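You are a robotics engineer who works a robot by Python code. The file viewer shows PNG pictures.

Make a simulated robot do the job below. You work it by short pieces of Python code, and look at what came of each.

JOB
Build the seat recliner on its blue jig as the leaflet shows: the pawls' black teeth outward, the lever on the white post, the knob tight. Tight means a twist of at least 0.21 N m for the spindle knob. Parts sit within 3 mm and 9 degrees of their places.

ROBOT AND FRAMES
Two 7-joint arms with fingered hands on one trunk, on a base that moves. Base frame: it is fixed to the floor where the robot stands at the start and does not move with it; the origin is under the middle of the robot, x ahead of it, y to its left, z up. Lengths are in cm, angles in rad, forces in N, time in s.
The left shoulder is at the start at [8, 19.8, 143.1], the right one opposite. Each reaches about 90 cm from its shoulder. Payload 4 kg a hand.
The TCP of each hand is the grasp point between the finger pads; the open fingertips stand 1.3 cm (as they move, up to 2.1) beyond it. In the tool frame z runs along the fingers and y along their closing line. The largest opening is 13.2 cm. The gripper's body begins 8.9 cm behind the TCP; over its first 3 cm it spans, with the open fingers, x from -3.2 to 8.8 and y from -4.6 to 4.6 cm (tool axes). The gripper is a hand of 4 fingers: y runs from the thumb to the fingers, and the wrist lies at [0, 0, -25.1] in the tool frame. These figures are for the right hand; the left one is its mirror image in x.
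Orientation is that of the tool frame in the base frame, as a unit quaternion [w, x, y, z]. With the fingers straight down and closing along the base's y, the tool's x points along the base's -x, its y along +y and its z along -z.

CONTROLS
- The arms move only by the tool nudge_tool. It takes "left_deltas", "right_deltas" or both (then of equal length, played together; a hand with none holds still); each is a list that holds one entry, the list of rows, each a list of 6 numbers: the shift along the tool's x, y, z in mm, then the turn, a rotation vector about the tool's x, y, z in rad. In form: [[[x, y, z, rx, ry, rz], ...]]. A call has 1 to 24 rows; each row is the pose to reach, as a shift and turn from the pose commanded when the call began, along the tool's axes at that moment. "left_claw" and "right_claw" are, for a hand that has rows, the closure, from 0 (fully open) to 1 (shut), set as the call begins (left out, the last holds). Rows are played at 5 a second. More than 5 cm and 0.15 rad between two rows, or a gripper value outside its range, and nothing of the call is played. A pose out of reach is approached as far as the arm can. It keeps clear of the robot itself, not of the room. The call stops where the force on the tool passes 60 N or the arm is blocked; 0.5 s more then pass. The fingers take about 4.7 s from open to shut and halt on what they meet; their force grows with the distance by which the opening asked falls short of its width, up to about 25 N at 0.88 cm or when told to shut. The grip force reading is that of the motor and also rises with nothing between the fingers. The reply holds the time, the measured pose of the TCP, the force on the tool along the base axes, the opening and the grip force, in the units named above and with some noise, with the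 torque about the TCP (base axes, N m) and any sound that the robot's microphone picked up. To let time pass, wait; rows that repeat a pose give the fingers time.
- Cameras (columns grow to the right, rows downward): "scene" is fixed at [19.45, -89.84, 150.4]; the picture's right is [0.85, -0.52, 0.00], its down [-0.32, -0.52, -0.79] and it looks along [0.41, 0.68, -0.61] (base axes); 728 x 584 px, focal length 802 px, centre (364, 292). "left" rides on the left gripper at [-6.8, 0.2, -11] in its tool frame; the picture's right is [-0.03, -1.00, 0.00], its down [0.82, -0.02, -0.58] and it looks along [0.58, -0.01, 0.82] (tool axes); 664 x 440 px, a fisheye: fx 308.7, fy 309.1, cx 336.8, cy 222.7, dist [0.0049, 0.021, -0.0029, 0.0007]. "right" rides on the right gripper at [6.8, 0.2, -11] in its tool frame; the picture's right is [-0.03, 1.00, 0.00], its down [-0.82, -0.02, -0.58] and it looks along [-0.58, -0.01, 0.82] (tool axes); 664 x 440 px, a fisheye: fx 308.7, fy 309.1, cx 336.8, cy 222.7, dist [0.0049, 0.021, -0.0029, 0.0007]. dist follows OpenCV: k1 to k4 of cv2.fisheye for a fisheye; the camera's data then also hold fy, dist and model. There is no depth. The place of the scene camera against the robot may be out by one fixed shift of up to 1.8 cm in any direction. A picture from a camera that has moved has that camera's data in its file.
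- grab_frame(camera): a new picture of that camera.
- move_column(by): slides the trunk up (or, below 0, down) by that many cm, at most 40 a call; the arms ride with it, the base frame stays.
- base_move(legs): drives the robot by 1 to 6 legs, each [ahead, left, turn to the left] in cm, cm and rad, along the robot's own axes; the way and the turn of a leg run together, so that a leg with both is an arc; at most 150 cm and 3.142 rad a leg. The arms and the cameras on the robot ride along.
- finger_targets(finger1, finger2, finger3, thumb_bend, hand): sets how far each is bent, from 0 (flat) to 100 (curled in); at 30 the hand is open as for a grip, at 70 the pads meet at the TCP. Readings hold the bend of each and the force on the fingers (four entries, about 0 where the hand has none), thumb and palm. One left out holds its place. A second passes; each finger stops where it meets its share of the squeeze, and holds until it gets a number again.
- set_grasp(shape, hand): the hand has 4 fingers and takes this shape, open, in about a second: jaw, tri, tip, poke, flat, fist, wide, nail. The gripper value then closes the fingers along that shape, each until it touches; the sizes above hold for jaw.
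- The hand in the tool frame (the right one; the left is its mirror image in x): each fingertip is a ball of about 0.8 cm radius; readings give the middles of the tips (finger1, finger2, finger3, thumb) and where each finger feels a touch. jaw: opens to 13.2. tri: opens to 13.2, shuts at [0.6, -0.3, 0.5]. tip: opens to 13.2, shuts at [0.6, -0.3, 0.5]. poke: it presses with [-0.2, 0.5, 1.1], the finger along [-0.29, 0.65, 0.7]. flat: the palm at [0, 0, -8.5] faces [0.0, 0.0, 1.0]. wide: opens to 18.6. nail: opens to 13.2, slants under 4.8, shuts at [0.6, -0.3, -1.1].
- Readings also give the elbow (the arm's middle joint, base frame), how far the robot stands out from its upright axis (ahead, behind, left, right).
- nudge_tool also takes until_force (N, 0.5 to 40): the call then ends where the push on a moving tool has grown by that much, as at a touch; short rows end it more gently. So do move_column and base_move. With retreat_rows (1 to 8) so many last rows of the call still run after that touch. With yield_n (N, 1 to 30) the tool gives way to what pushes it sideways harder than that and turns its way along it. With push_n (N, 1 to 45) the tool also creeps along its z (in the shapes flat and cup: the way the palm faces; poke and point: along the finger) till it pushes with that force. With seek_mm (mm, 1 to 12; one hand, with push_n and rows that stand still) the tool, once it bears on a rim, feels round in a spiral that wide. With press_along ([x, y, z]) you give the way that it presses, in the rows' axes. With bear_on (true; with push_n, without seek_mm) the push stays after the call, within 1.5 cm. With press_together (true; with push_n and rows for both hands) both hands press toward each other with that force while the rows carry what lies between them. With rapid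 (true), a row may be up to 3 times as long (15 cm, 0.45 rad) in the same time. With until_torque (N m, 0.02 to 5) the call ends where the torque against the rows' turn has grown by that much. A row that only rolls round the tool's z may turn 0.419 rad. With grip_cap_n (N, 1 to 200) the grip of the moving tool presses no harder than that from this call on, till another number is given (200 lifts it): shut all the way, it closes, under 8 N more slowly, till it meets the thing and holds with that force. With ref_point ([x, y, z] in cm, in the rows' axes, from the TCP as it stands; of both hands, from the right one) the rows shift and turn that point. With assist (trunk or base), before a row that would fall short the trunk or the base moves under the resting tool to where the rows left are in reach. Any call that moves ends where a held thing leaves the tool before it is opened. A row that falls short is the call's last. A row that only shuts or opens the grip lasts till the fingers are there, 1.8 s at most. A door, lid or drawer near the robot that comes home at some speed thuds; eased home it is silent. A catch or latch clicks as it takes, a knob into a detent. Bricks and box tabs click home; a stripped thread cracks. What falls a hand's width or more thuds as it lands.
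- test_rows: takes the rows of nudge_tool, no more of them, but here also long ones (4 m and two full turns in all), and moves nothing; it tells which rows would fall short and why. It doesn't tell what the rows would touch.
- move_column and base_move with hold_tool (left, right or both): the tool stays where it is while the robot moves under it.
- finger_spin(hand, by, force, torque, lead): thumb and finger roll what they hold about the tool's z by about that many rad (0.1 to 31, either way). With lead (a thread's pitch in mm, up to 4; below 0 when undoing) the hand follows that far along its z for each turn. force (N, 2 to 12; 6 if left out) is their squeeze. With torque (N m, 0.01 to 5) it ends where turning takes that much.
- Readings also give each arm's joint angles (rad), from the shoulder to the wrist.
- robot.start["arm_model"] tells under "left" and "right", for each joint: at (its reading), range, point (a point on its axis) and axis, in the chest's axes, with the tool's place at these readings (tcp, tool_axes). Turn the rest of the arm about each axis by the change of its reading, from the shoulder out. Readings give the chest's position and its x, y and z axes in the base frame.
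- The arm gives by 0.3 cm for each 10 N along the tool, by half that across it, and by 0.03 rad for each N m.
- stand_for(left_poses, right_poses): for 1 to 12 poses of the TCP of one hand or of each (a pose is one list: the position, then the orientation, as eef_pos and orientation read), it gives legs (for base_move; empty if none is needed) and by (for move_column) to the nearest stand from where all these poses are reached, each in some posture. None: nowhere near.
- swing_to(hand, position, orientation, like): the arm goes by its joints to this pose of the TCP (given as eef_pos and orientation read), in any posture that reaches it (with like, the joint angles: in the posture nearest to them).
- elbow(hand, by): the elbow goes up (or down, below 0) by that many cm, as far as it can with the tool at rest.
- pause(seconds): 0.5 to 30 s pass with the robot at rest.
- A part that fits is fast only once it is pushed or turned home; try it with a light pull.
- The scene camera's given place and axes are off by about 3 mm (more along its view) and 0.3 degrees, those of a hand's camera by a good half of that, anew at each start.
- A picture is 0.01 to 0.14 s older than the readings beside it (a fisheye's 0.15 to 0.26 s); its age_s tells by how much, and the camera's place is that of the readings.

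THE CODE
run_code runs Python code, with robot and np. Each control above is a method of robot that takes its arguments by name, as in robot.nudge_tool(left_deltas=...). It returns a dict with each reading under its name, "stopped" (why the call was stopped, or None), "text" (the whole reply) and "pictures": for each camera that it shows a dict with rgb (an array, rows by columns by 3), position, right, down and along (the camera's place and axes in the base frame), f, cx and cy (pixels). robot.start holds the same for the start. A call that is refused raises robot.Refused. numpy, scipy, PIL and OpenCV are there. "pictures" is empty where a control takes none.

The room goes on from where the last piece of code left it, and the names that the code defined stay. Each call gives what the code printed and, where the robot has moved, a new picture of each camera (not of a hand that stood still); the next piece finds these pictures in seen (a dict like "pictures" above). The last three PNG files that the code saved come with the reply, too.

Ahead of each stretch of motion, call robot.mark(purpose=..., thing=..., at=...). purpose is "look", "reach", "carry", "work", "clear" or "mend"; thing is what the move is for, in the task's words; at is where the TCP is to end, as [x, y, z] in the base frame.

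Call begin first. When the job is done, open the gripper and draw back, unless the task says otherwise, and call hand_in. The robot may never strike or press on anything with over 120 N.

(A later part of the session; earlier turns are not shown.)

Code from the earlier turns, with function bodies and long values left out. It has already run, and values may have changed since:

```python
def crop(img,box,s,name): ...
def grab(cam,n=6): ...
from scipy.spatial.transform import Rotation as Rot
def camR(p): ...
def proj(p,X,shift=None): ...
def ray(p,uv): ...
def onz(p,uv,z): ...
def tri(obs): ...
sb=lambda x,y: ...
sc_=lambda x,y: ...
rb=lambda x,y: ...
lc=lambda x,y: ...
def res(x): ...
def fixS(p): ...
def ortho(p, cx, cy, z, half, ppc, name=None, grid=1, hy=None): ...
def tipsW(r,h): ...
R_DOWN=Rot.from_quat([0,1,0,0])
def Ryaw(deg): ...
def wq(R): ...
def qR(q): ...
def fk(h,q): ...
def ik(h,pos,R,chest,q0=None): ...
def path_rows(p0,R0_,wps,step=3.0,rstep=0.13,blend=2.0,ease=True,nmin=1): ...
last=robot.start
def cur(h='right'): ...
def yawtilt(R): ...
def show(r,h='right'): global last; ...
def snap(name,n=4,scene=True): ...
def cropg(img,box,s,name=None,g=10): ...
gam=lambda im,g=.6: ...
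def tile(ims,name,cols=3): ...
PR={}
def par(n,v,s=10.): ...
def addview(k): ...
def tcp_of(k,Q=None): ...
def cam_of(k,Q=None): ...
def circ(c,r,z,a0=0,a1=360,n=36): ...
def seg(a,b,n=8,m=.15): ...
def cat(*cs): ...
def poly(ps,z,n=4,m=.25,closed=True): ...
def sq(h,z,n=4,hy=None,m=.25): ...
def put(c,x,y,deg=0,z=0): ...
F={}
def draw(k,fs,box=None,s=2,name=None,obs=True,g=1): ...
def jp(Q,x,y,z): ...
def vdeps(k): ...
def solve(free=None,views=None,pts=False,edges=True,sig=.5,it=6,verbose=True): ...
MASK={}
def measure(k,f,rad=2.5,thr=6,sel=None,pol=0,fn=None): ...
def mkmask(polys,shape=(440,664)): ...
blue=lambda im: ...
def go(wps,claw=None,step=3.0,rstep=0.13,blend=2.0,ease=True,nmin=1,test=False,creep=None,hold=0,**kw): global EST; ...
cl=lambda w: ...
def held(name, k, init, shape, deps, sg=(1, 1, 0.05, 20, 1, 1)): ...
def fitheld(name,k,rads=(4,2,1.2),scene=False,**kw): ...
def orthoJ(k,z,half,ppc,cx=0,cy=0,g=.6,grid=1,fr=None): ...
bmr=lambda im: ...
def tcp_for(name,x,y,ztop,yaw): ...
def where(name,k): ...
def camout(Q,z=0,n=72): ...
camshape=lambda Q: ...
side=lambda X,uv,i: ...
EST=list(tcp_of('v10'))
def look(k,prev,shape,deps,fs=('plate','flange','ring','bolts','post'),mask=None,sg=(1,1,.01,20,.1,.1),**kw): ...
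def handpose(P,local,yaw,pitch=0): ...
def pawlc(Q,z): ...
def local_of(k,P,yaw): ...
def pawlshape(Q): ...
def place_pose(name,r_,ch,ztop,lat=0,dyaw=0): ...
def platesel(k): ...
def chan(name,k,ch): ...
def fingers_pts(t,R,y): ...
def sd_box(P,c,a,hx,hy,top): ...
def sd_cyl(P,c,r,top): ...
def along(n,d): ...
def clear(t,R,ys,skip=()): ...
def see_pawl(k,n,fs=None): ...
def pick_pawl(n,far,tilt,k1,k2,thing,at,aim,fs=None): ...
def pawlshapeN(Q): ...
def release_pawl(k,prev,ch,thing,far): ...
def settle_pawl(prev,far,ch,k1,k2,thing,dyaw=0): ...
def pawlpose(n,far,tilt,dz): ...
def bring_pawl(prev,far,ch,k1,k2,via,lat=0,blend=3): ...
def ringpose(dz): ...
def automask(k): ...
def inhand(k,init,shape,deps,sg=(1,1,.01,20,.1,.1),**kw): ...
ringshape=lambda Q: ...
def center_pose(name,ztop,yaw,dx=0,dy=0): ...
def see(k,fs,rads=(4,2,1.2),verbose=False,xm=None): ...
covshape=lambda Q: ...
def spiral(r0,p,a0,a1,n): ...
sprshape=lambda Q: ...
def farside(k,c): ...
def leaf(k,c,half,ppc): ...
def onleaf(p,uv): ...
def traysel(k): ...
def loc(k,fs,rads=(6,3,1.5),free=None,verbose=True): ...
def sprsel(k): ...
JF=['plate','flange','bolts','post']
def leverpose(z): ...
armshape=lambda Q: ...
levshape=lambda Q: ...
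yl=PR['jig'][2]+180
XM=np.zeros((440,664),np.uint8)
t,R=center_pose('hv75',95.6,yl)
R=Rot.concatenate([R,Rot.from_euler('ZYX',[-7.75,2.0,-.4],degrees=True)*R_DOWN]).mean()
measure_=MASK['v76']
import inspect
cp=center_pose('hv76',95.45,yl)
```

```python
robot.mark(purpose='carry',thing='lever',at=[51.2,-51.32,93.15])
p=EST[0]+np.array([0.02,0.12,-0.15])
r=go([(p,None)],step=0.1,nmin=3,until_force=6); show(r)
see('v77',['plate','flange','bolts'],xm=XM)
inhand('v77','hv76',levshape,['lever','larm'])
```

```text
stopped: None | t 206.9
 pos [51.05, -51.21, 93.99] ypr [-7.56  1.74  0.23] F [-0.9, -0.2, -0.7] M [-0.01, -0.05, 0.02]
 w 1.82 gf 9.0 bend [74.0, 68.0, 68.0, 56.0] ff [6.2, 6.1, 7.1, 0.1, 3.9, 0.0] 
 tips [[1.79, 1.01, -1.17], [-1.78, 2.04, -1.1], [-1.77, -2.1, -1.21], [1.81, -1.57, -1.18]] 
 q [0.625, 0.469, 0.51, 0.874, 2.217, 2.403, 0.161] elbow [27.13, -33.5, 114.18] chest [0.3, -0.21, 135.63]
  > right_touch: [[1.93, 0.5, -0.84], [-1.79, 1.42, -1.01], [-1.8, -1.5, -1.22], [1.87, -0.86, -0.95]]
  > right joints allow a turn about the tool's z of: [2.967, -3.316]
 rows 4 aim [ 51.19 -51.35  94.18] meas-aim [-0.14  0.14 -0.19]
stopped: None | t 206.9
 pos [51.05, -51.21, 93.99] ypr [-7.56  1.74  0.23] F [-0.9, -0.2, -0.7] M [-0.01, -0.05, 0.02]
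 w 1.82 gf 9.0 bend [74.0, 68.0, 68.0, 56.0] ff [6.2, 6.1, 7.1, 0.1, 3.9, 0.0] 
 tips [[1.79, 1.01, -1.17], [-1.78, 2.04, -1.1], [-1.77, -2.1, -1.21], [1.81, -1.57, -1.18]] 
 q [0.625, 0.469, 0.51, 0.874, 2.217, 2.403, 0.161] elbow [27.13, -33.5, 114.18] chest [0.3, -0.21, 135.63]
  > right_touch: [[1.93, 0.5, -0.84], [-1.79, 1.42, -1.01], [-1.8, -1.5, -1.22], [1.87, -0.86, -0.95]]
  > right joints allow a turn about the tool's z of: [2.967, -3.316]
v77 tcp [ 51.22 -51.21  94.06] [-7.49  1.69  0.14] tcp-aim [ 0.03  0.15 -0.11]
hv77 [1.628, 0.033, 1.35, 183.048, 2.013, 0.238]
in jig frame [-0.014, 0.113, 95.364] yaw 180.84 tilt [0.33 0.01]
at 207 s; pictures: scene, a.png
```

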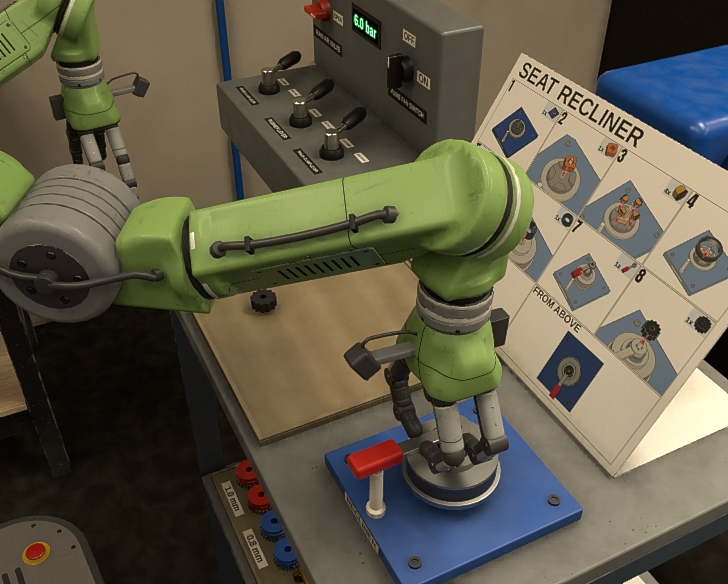

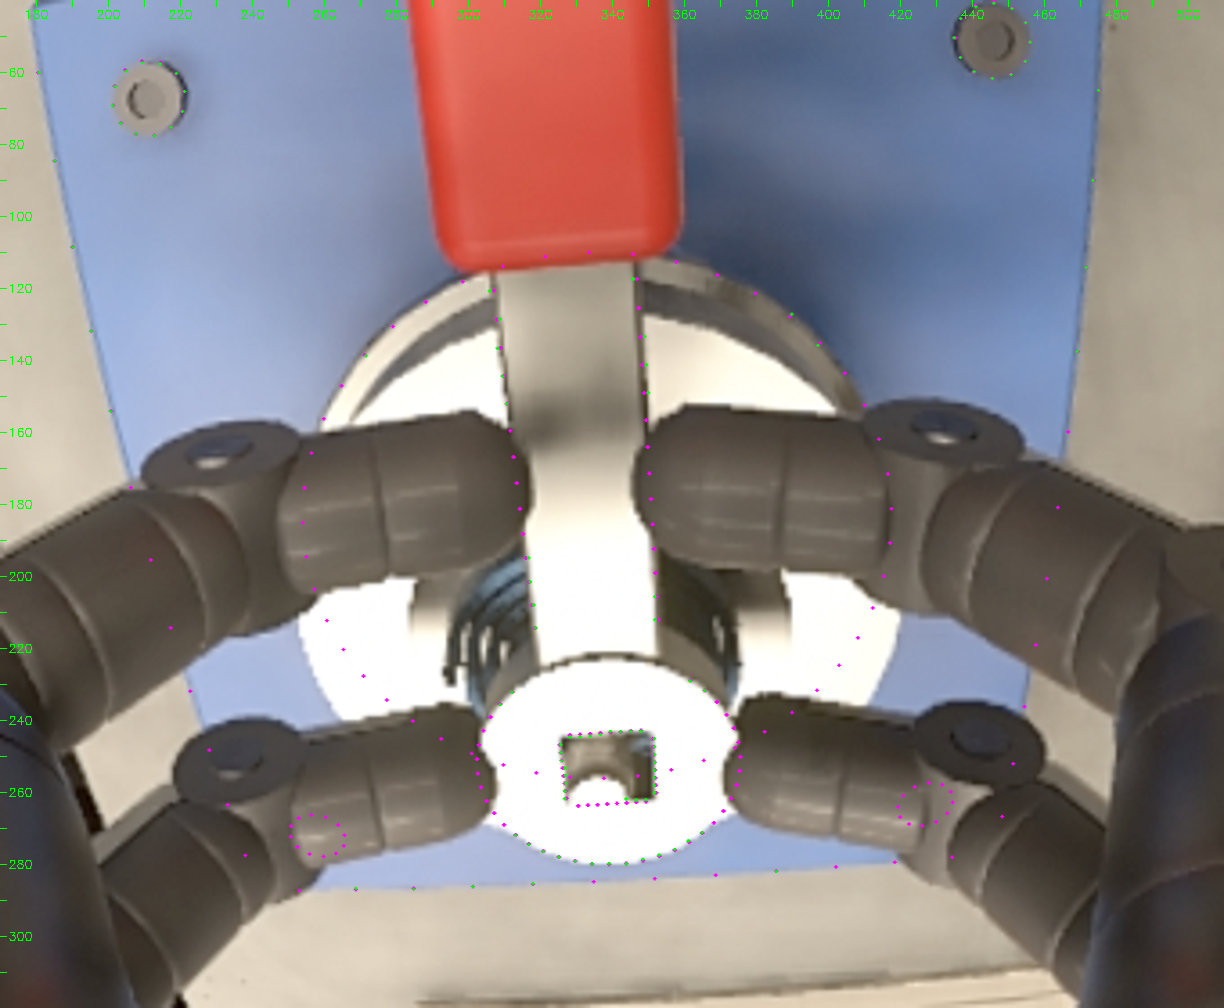

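```python
p0=EST[0].copy()
r=go([(p0+np.array([0.0,-0.06,-0.25]),None),(p0+np.array([0.0,-0.06,-1.0]),None)],step=0.15,blend=0.05,until_force=6); 
see('v78',['plate','flange','bolts'],xm=XM)
inhand('v78','hv77',levshape,['lever','larm'])
```

```text
stopped: None | t 209.0
 pos [51.2, -51.34, 93.21] ypr [-7.68  1.62  0.24] F [-1.7, -0.2, 2.5] M [0.02, -0.07, 0.01]
 w 1.82 gf 8.8 bend [74.0, 69.0, 68.0, 56.0] ff [5.6, 7.9, 8.9, 0.1, 4.4, 0.0] 
 tips [[1.79, 1.01, -1.17], [-1.81, 2.06, -1.15], [-1.77, -2.1, -1.21], [1.81, -1.57, -1.18]] 
 q [0.627, 0.482, 0.478, 0.874, 2.246, 2.363, 0.187] elbow [27.13, -33.68, 113.81] chest [0.27, -0.13, 135.55]
  > right_touch: [[1.82, 0.53, -1.04], [-1.87, 1.39, -1.0], [-1.85, -1.56, -1.14], [1.92, -0.96, -1.06]]
  > right joints allow a turn about the tool's z of: [2.793, -3.316]
 rows 9 aim [ 51.22 -51.27  93.06] meas-aim [-0.02 -0.07  0.15]
v78 tcp [ 51.22 -51.33  93.25] [-7.54  1.59  0.11] tcp-aim [ 0.   -0.07  0.19]
hv78 [1.619, 0.018, 1.346, 183.222, 2.012, 0.23]
in jig frame [-0.013, -0.027, 94.554] yaw 180.97 tilt [0.43 0.03]
at 209 s; pictures: scene, right, a.png
```

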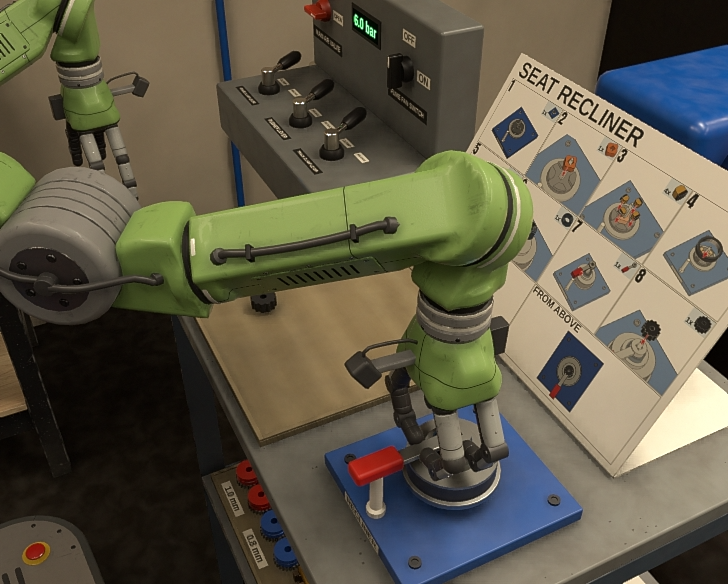

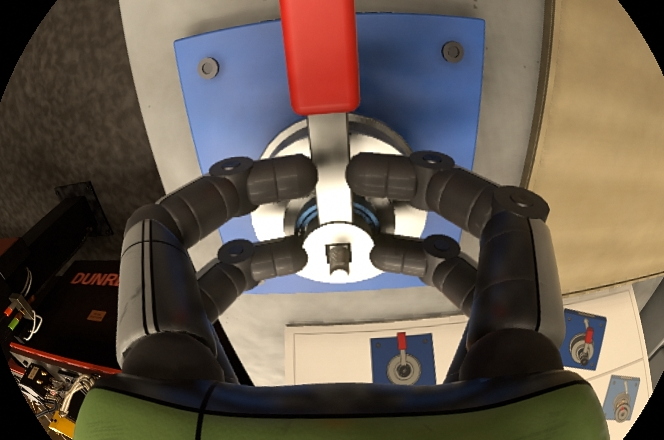

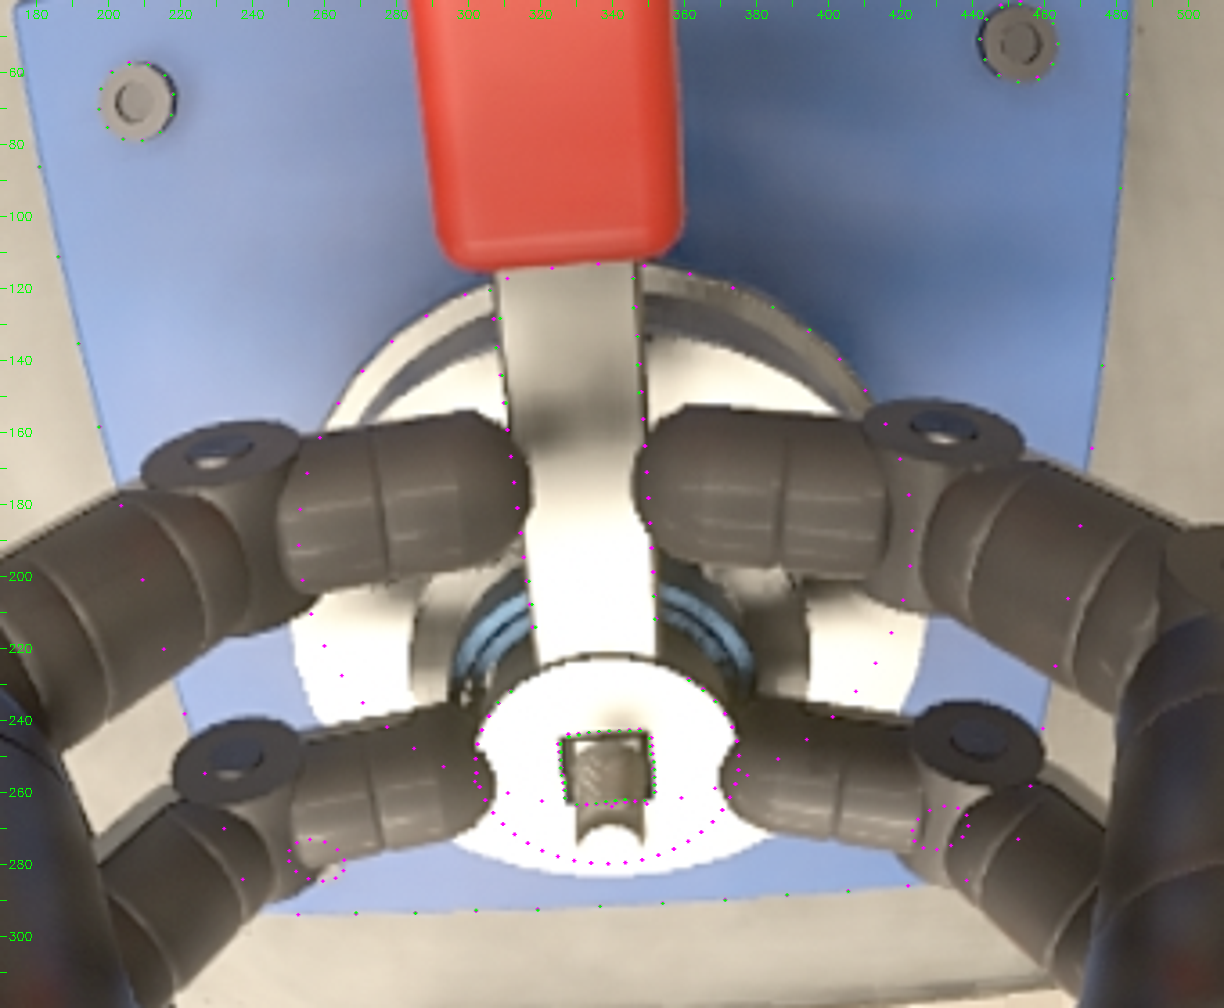

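```python
from PIL import Image
ims=[]
acc=np.mean([robot.grab_frame(camera='scene')['pictures']['scene']['rgb'].astype(float) for i in range(6)],0)
def zc(a,box,s,g=1.0):
    x0,y0,x1,y1=box
    b=(np.clip(a[y0:y1,x0:x1]/255.,0,1)**g*255).astype(np.uint8)
    return Image.fromarray(b).resize(((x1-x0)*s,(y1-y0)*s),Image.BICUBIC)
zc(acc,(330,410,520,540),6).save('a.png')
zc(acc,(240,275,290,325),16,0.45).save('b.png')
zc(acc,(590,295,725,400),8,0.7).save('c.png')
```

```text
at 209 s; pictures: a.png, b.png, c.png
```

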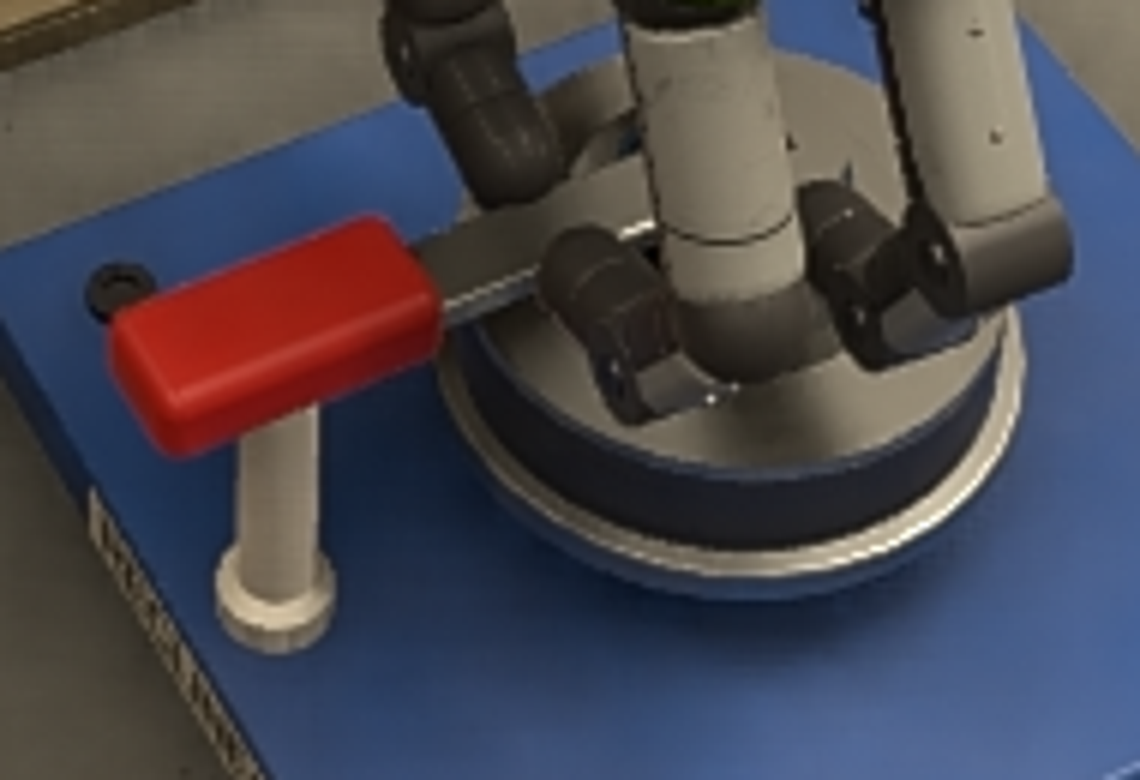

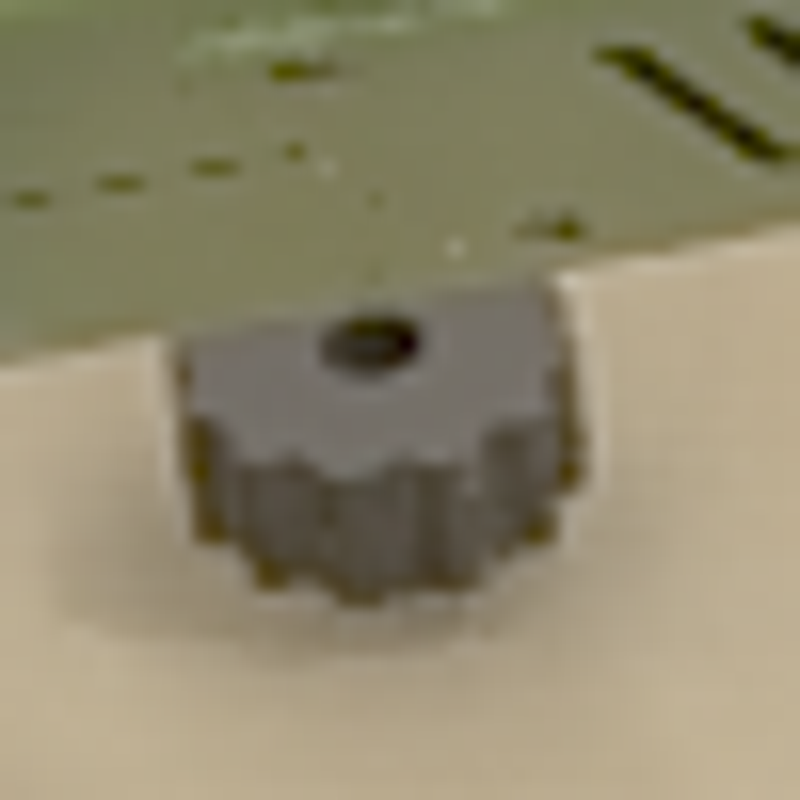

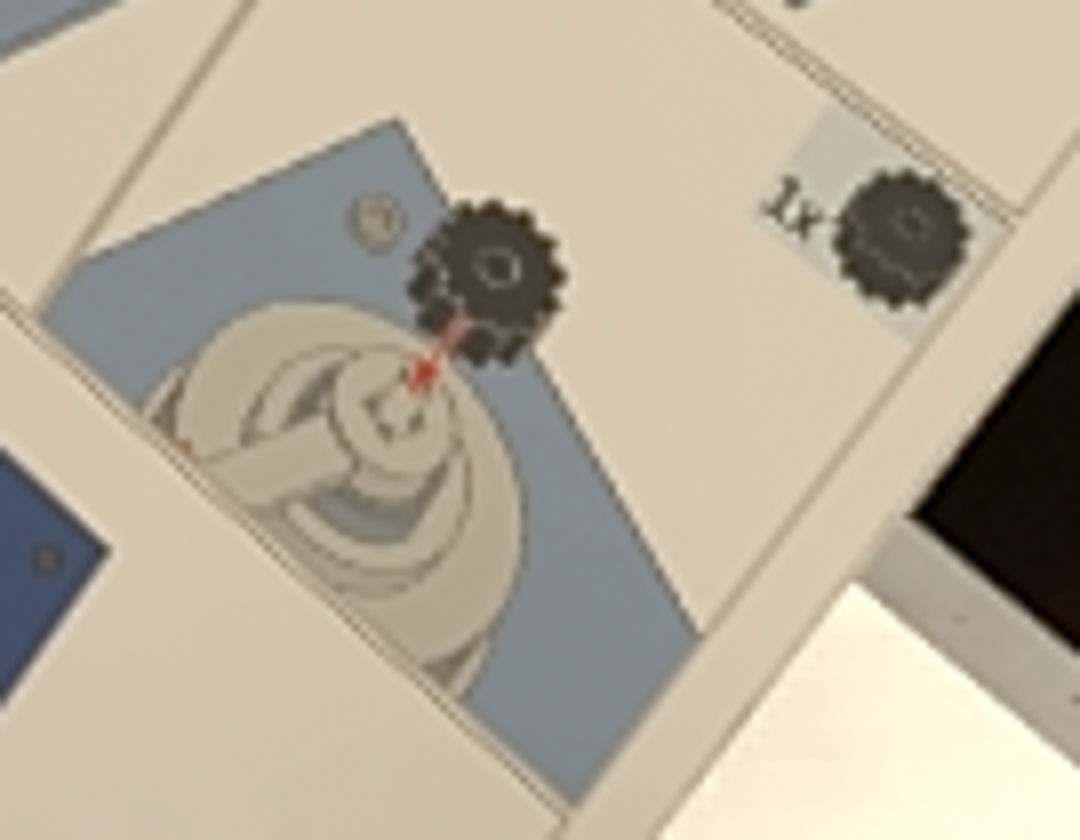

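```python
p0=EST[0].copy()
robot.mark(purpose='clear',thing='lever',at=list(map(float,p0+[0,0,4.5])))
r=go([(p0+[0,0,0.2],None)],claw=cl(3.9),nmin=5)
print(last['right_width'])
K=np.array([PR['knob'][0],PR['knob'][1],88.7]); print(PR['knob'])
if last['right_width']>3.4:
    robot.mark(purpose='reach',thing='spindle knob',at=[float(K[0]),float(K[1]),87.1])
    p1=EST[0].copy()
    r=go([(p1+[0,0,3.2],None),(p1+[0,2,5.0],None),(np.array([K[0],K[1]-5,96.0]),Ryaw(40)),(np.array([K[0],K[1],91.0]),Ryaw(45))],blend=1.5)
    see('v79',['knob','tray'])
    draw('v79',['knob','tray'],name='a.png',g=1)
```

```text
stopped: None | t 211.9
 pos [51.2, -51.36, 93.27] ypr [-7.45  1.84 -0.  ] F [-0.6, 0.0, 0.6] M [0.0, -0.01, 0.0]
 w 4.01 gf 0.1 bend [63.0, 62.0, 62.0, 48.0] ff [0.0, 0.2, 0.0, 0.0, 0.1, 0.0] 
 tips [[1.87, 2.68, -1.15], [-1.88, 2.68, -1.03], [-1.76, -2.81, -1.16], [1.78, -2.73, -1.11]] 
 q [0.627, 0.475, 0.487, 0.876, 2.238, 2.374, 0.178] elbow [27.06, -33.55, 113.98] chest [0.31, -0.19, 135.59]
  > right joints allow a turn about the tool's z of: [2.793, -3.316]
 rows 4 aim [ 51.22 -51.33  93.45] meas-aim [-0.02 -0.03 -0.18]
4.01
[ 49.81 -17.2    0.42  88.73]
stopped: None | t 216.3
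 pos [49.64, -17.02, 90.94] ypr [44.92  0.29  0.49] F [-0.3, -0.2, 0.2] M [-0.01, 0.0, 0.02]
 w 4.01 gf 0.0 bend [63.0, 62.0, 62.0, 48.0] ff [0.0, 0.0, 0.0, 0.0, 0.0, 0.1] 
 tips [[1.87, 2.68, -1.15], [-1.88, 2.68, -1.03], [-1.76, -2.81, -1.16], [1.78, -2.73, -1.11]] 
 q [-0.059, -0.12, 0.852, 1.185, 2.169, 2.489, -0.127] elbow [19.72, -18.86, 109.43] chest [0.23, 0.1, 135.95]
  > right joints allow a turn about the tool's z of: [3.316, -3.142]
 rows 16 aim [ 49.81 -17.2   91.  ] meas-aim [-0.17  0.18 -0.06]
v79 tcp [ 49.71 -17.08  90.98] [44.87  0.37  0.36] tcp-aim [-0.1   0.12 -0.02]
at 216 s; pictures: scene, right, a.png
```

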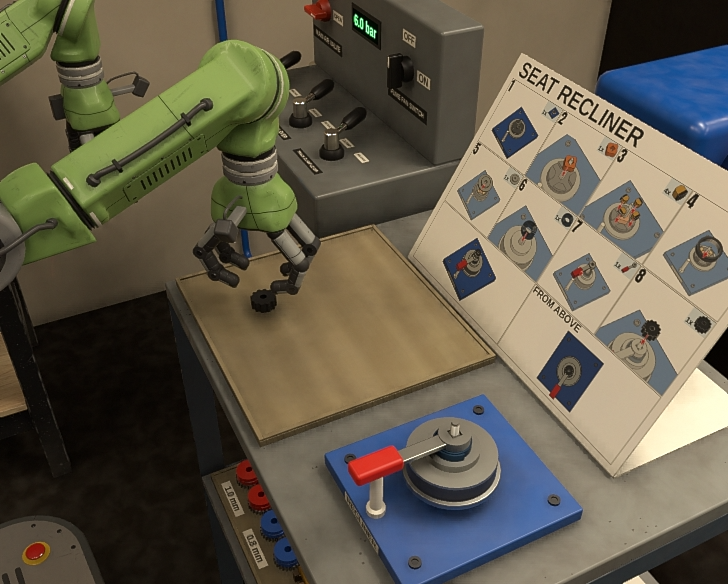

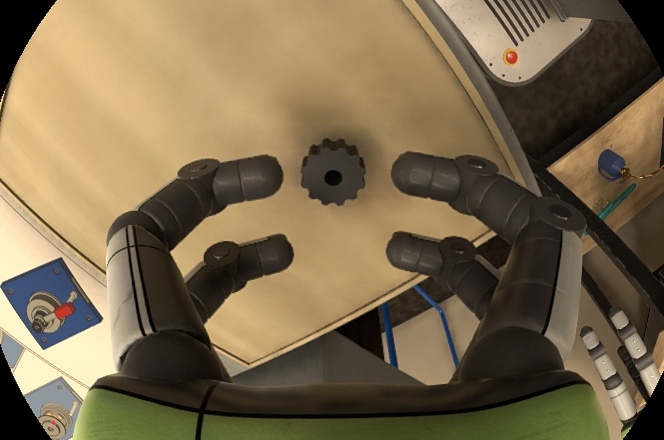

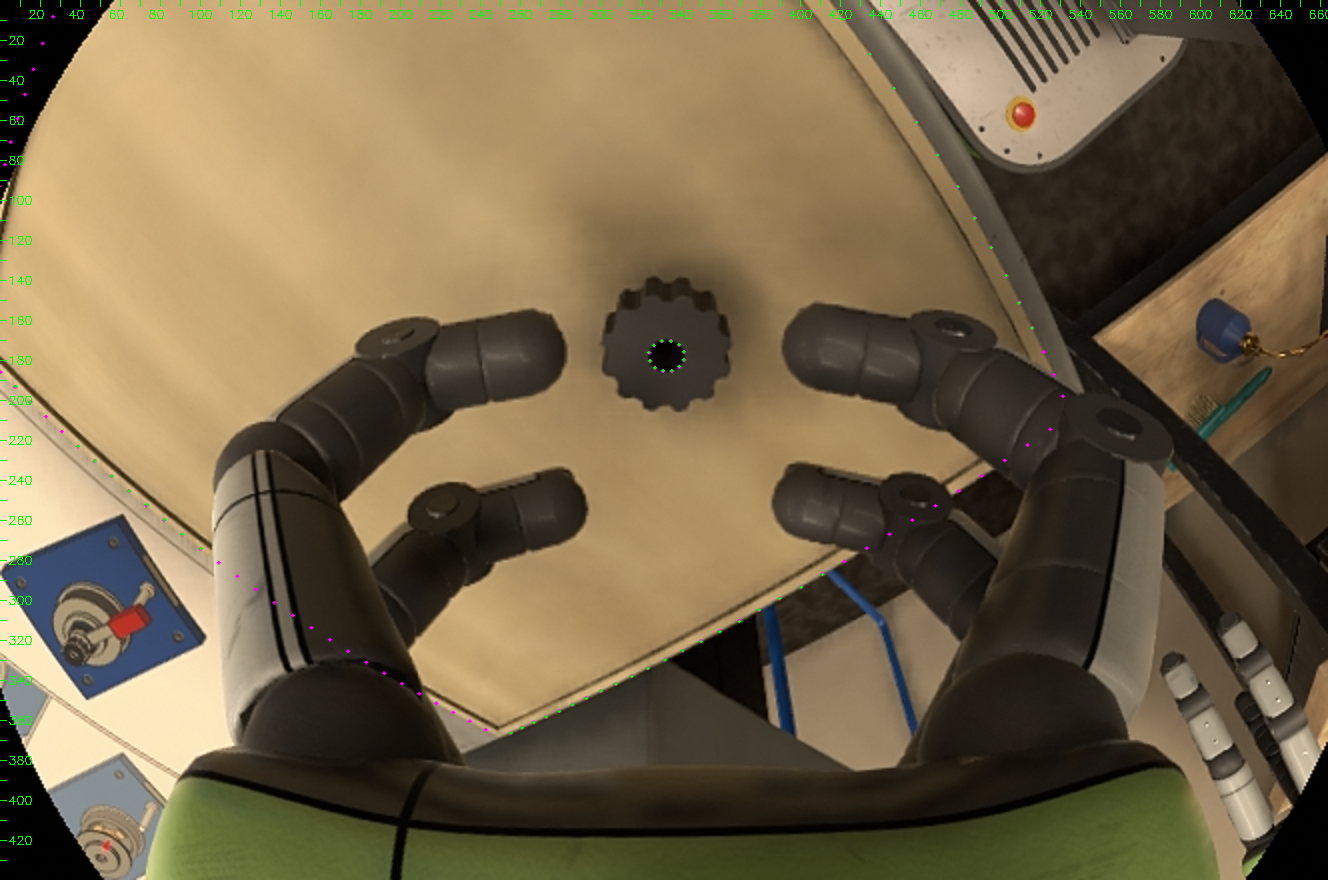

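```python
c=cam_of('v79'); print(type(c), list(c.keys()) if isinstance(c,dict) else None)
c2=dict(c); c2['rgb']=gam(c['rgb'],0.5) if 'rgb' in c else None
im=ortho(c2,K[0],K[1],88.73,3.0,150,name='a.png',grid=0.5)
acc=np.mean([robot.grab_frame(camera='scene')['pictures']['scene']['rgb'].astype(float) for i in range(6)],0)
zc(acc,(335,405,515,525),7).save('b.png')
zc(acc,(240,275,290,325),16,0.45).save('c.png')
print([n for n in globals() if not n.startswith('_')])
```

```text
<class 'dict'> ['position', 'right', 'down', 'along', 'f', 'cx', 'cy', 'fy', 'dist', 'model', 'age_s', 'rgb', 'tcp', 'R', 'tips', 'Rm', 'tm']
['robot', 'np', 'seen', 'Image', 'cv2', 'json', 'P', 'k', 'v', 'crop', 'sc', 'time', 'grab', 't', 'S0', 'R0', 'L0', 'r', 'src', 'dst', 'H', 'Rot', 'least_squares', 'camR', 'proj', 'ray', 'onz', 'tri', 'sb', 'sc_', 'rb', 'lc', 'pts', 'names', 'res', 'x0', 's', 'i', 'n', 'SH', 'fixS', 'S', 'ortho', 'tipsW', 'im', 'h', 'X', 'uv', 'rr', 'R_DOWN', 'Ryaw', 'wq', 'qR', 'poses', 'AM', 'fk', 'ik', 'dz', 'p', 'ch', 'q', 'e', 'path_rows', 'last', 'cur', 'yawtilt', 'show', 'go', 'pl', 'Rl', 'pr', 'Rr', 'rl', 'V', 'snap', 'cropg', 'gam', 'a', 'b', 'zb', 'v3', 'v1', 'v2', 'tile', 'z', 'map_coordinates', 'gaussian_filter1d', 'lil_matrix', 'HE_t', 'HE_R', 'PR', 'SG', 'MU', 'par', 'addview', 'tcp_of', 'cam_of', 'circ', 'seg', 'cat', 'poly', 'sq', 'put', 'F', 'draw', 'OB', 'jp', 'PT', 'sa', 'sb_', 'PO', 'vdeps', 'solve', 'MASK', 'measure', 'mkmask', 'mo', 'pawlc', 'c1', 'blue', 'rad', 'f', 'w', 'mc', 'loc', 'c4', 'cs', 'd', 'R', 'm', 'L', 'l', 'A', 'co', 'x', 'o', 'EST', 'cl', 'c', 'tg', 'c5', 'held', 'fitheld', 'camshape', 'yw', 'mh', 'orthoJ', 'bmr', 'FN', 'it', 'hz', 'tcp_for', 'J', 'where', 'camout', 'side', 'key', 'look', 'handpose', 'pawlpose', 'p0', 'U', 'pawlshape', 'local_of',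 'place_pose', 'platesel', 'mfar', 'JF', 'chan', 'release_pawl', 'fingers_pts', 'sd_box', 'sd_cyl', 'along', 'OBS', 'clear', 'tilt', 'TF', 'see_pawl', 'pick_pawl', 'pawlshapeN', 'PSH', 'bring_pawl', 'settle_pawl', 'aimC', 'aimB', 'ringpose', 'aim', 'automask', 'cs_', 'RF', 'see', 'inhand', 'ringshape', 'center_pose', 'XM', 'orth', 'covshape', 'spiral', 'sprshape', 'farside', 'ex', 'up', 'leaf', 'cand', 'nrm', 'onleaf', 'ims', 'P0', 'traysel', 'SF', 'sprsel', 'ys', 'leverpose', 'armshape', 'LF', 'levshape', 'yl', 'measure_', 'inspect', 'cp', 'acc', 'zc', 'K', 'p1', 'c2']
at 216 s; pictures: a.png, b.png, c.png
```

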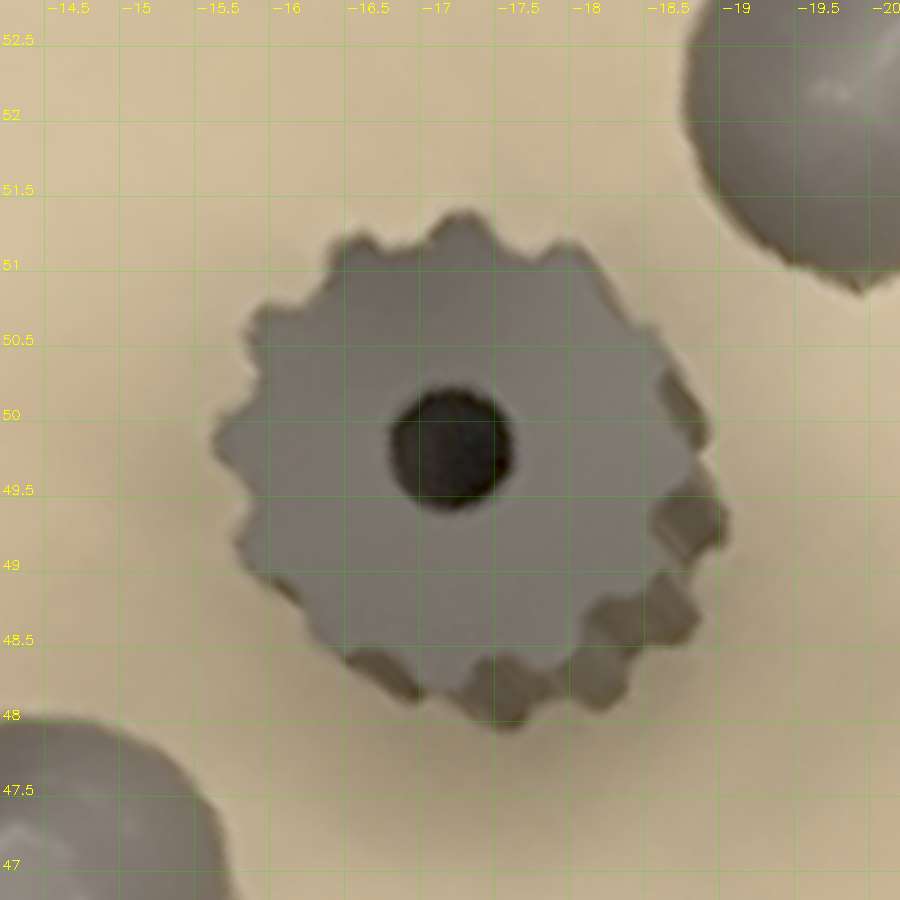

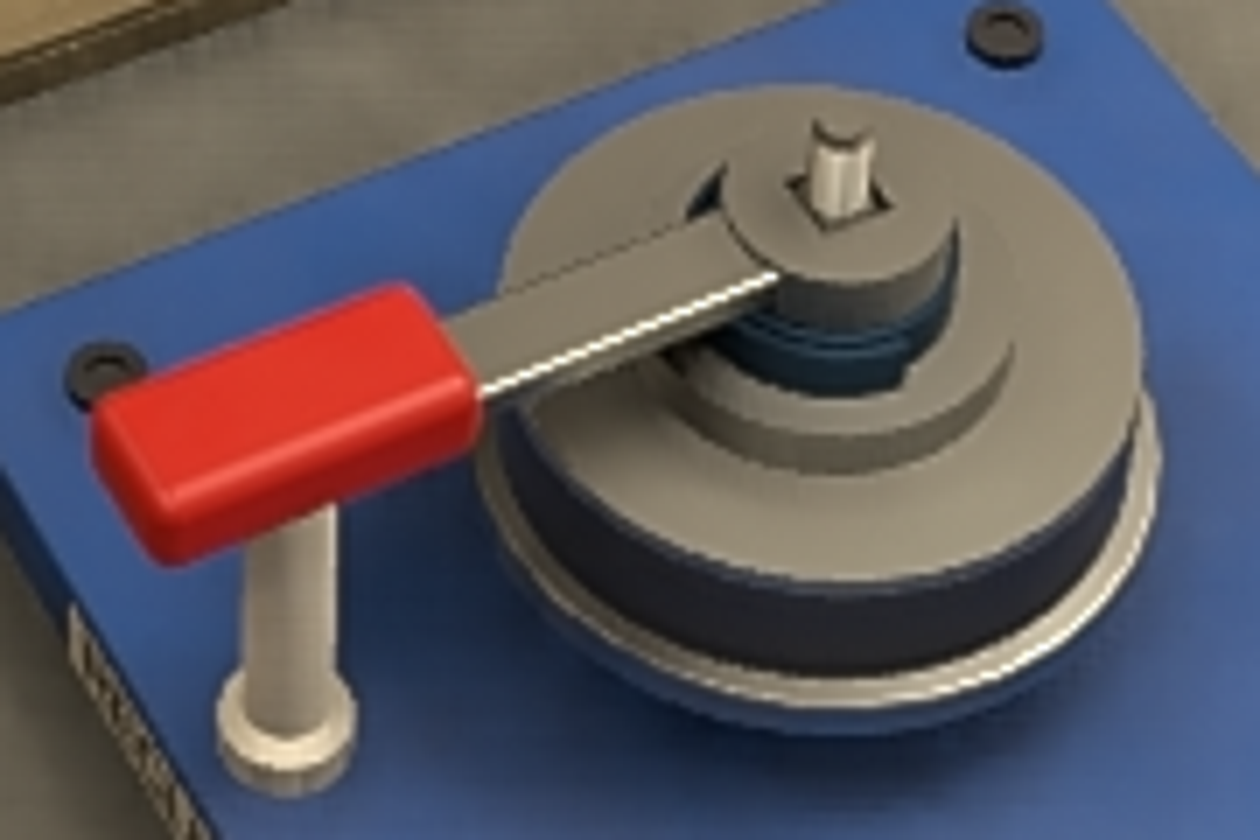

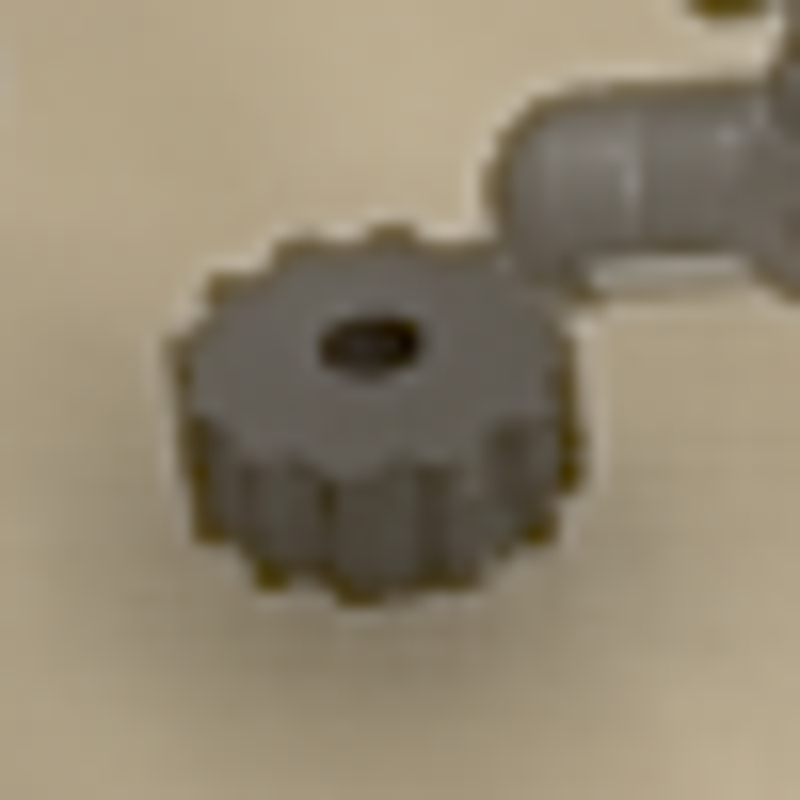

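```python
K=np.array([PR['knob'][0],PR['knob'][1],88.73])
tg=handpose(K,[-0.03,0.02,1.65],57.5); print(tg[0],yawtilt(tg[1]))
r=go([tg],claw=cl(3.0),step=1.2,until_force=6)
see('v80',['knob','tray'])
print(local_of('v80',K,57.5))
draw('v80',['knob','tray'],box=(220,130,460,300),s=5,name='a.png',g=0.7)
```

```text
[ 49.85 -17.19  87.08] [57.5  0.   0. ]
stopped: None | t 218.3
 pos [49.83, -17.31, 86.99] ypr [57.64  0.41 -0.04] F [-0.3, -0.5, -0.2] M [0.01, 0.02, -0.03]
 w 2.95 gf 0.0 bend [66.0, 66.0, 66.0, 50.0] ff [0.0, 0.0, 0.0, 0.1, 0.1, 0.0] 
 tips [[1.8, 2.27, -1.11], [-1.82, 2.3, -1.11], [-1.87, -2.35, -1.1], [1.78, -2.36, -1.08]] 
 q [-0.061, -0.101, 0.747, 1.182, 2.292, 2.309, -0.222] elbow [19.12, -19.13, 108.17] chest [0.21, 0.1, 135.95]
  > right joints allow a turn about the tool's z of: [3.316, -2.967]
 rows 6 aim [ 49.85 -17.19  87.08] meas-aim [-0.02 -0.12 -0.09]
v80 tcp [ 49.83 -17.17  87.13] [57.57  0.33  0.05] tcp-aim [-0.01  0.02  0.05]
[np.float64(-0.05123454626672158), np.float64(-0.00023705032453873144), np.float64(1.595623238850906), np.float64(-0.06500669439334457), np.float64(-0.3280604921044969), np.float64(-0.04615157040447081)]
at 218 s; pictures: scene, right, a.png
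```

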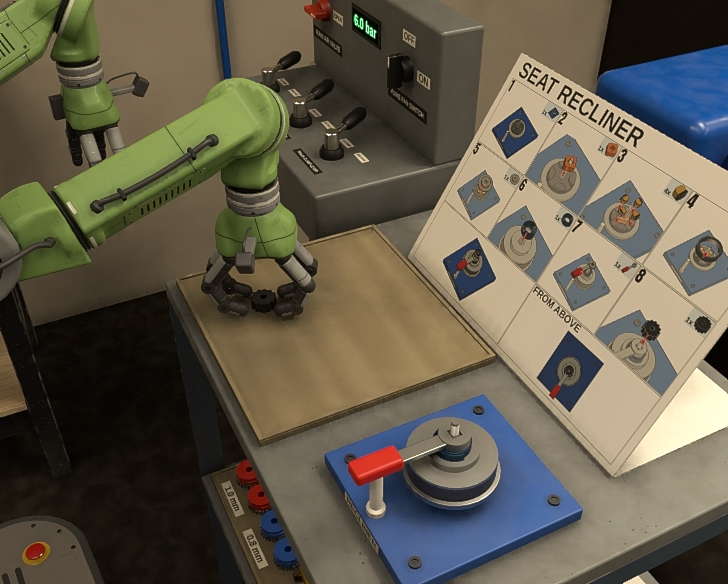

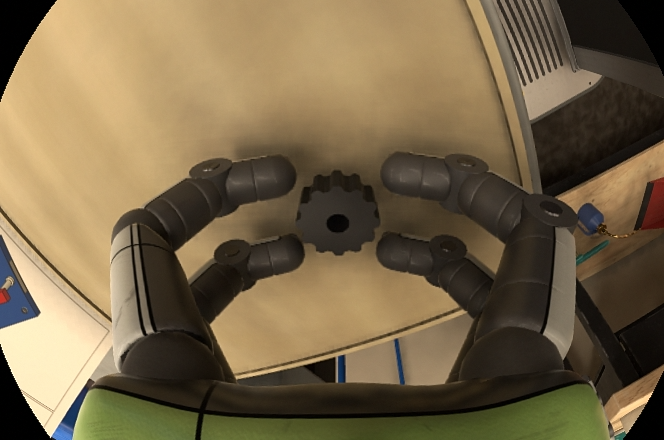

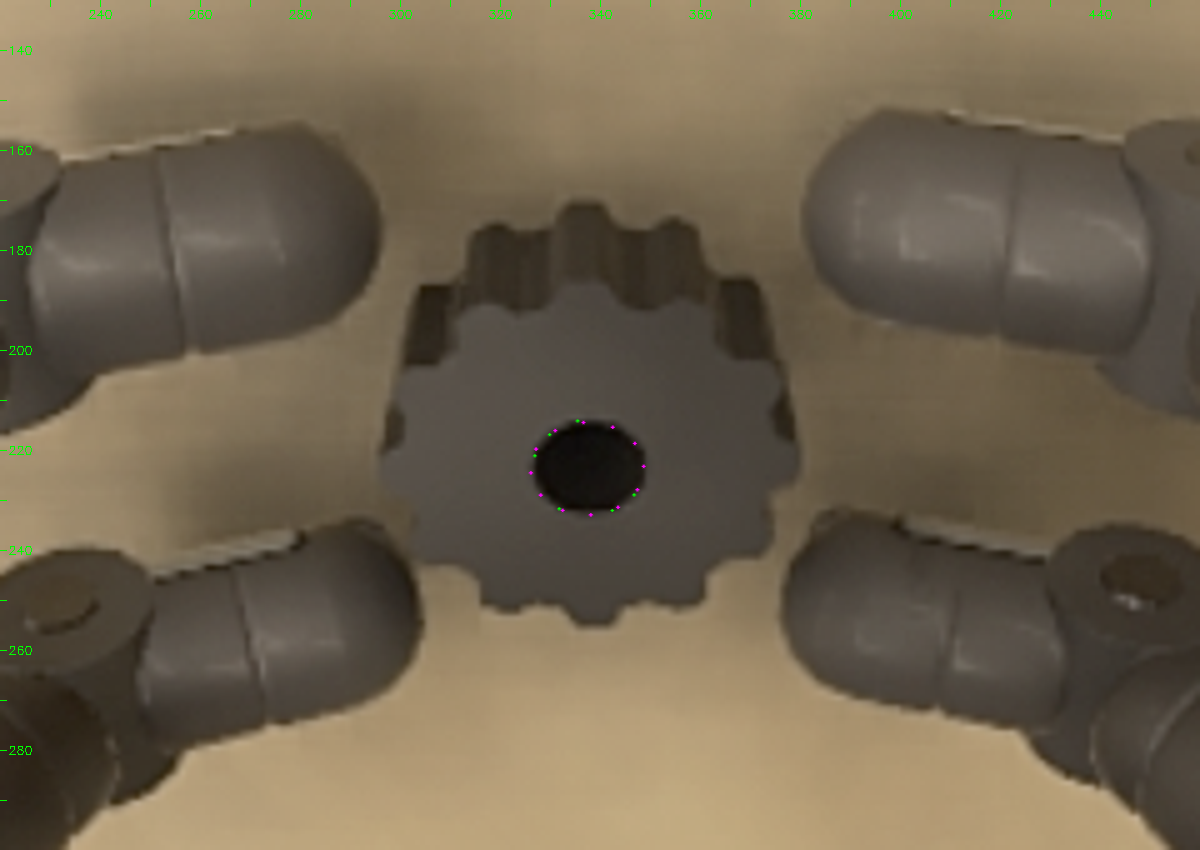

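```python
r=robot.nudge_tool(right_deltas=[[[0,0,0,0,0,0]]],right_claw=1,grip_cap_n=8); show(r)
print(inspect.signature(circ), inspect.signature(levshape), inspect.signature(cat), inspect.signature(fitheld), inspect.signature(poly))
try:
    s_=levshape(); print(type(s_), [np.shape(x) for x in s_]); print([np.array(x)[:2] for x in s_])
except Exception as e: print(e)
print(F['knob'])
```

```text
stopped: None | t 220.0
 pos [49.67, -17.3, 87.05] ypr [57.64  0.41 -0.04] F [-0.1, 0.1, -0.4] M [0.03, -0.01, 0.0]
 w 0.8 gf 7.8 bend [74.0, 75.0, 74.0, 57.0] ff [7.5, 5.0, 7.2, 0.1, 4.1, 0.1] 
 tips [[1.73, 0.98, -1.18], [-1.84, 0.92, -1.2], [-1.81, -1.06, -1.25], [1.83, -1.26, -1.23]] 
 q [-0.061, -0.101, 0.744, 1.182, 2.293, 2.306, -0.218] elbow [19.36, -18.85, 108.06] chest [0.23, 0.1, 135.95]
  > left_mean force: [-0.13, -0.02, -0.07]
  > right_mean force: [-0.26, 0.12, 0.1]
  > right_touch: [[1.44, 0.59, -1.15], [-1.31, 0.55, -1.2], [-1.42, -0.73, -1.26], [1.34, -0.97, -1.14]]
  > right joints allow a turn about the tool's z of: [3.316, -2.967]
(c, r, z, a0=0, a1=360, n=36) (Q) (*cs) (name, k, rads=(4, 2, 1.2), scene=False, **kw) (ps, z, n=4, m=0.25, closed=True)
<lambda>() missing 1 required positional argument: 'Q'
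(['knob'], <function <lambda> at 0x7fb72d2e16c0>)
at 220 s; pictures: scene, right
```

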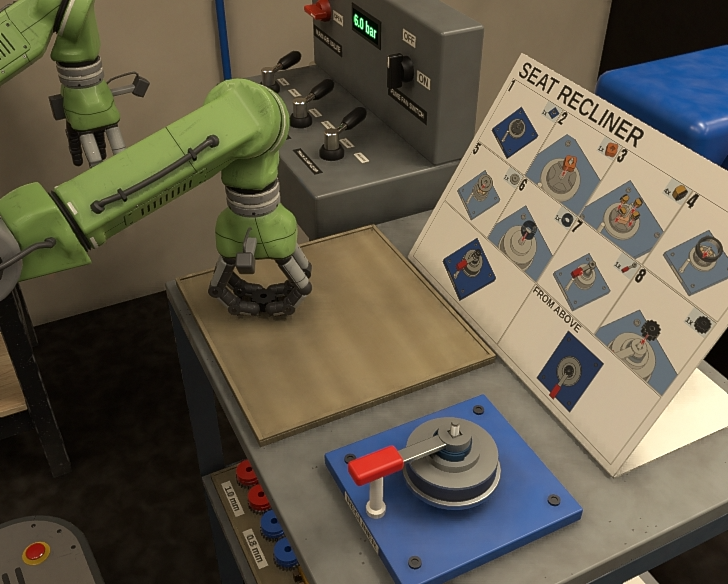

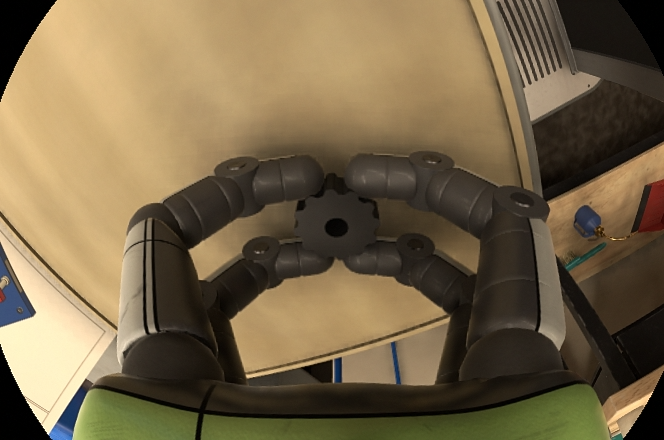

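```python
s_=levshape(PR); print(type(s_), [np.shape(x) for x in s_]); print([np.array(x)[:2] for x in s_])
print(circ((0,0),1,0,n=4))
see('v81',['tray'])
c=cam_of('v81'); c2=dict(c); c2['rgb']=gam(c['rgb'],0.5)
ortho(c2,K[0],K[1],88.73,3.0,150,name='a.png',grid=0.5)
zc(c['rgb'].astype(float),(270,150,410,290),7,0.5).save('b.png')
```

```text
<class 'tuple'> [(96, 3), (96, 3)]
[array([[ 0.52, -0.4 ,  0.  ],
       [ 0.52, -0.28,  0.  ]]), array([[0., 1., 0.],
       [0., 1., 0.]])]
(array([[ 1.,  0.,  0.],
       [ 0.,  1.,  0.],
       [-1.,  0.,  0.],
       [-0., -1.,  0.]]), array([[-0.,  1.,  0.],
       [-1.,  0.,  0.],
       [-0., -1.,  0.],
       [ 1., -0.,  0.]]))
v81 tcp [ 49.88 -17.37  87.15] [57.52  0.34 -0.16] tcp-aim [ 0.05 -0.21  0.02]
at 220 s; pictures: a.png, b.png
```

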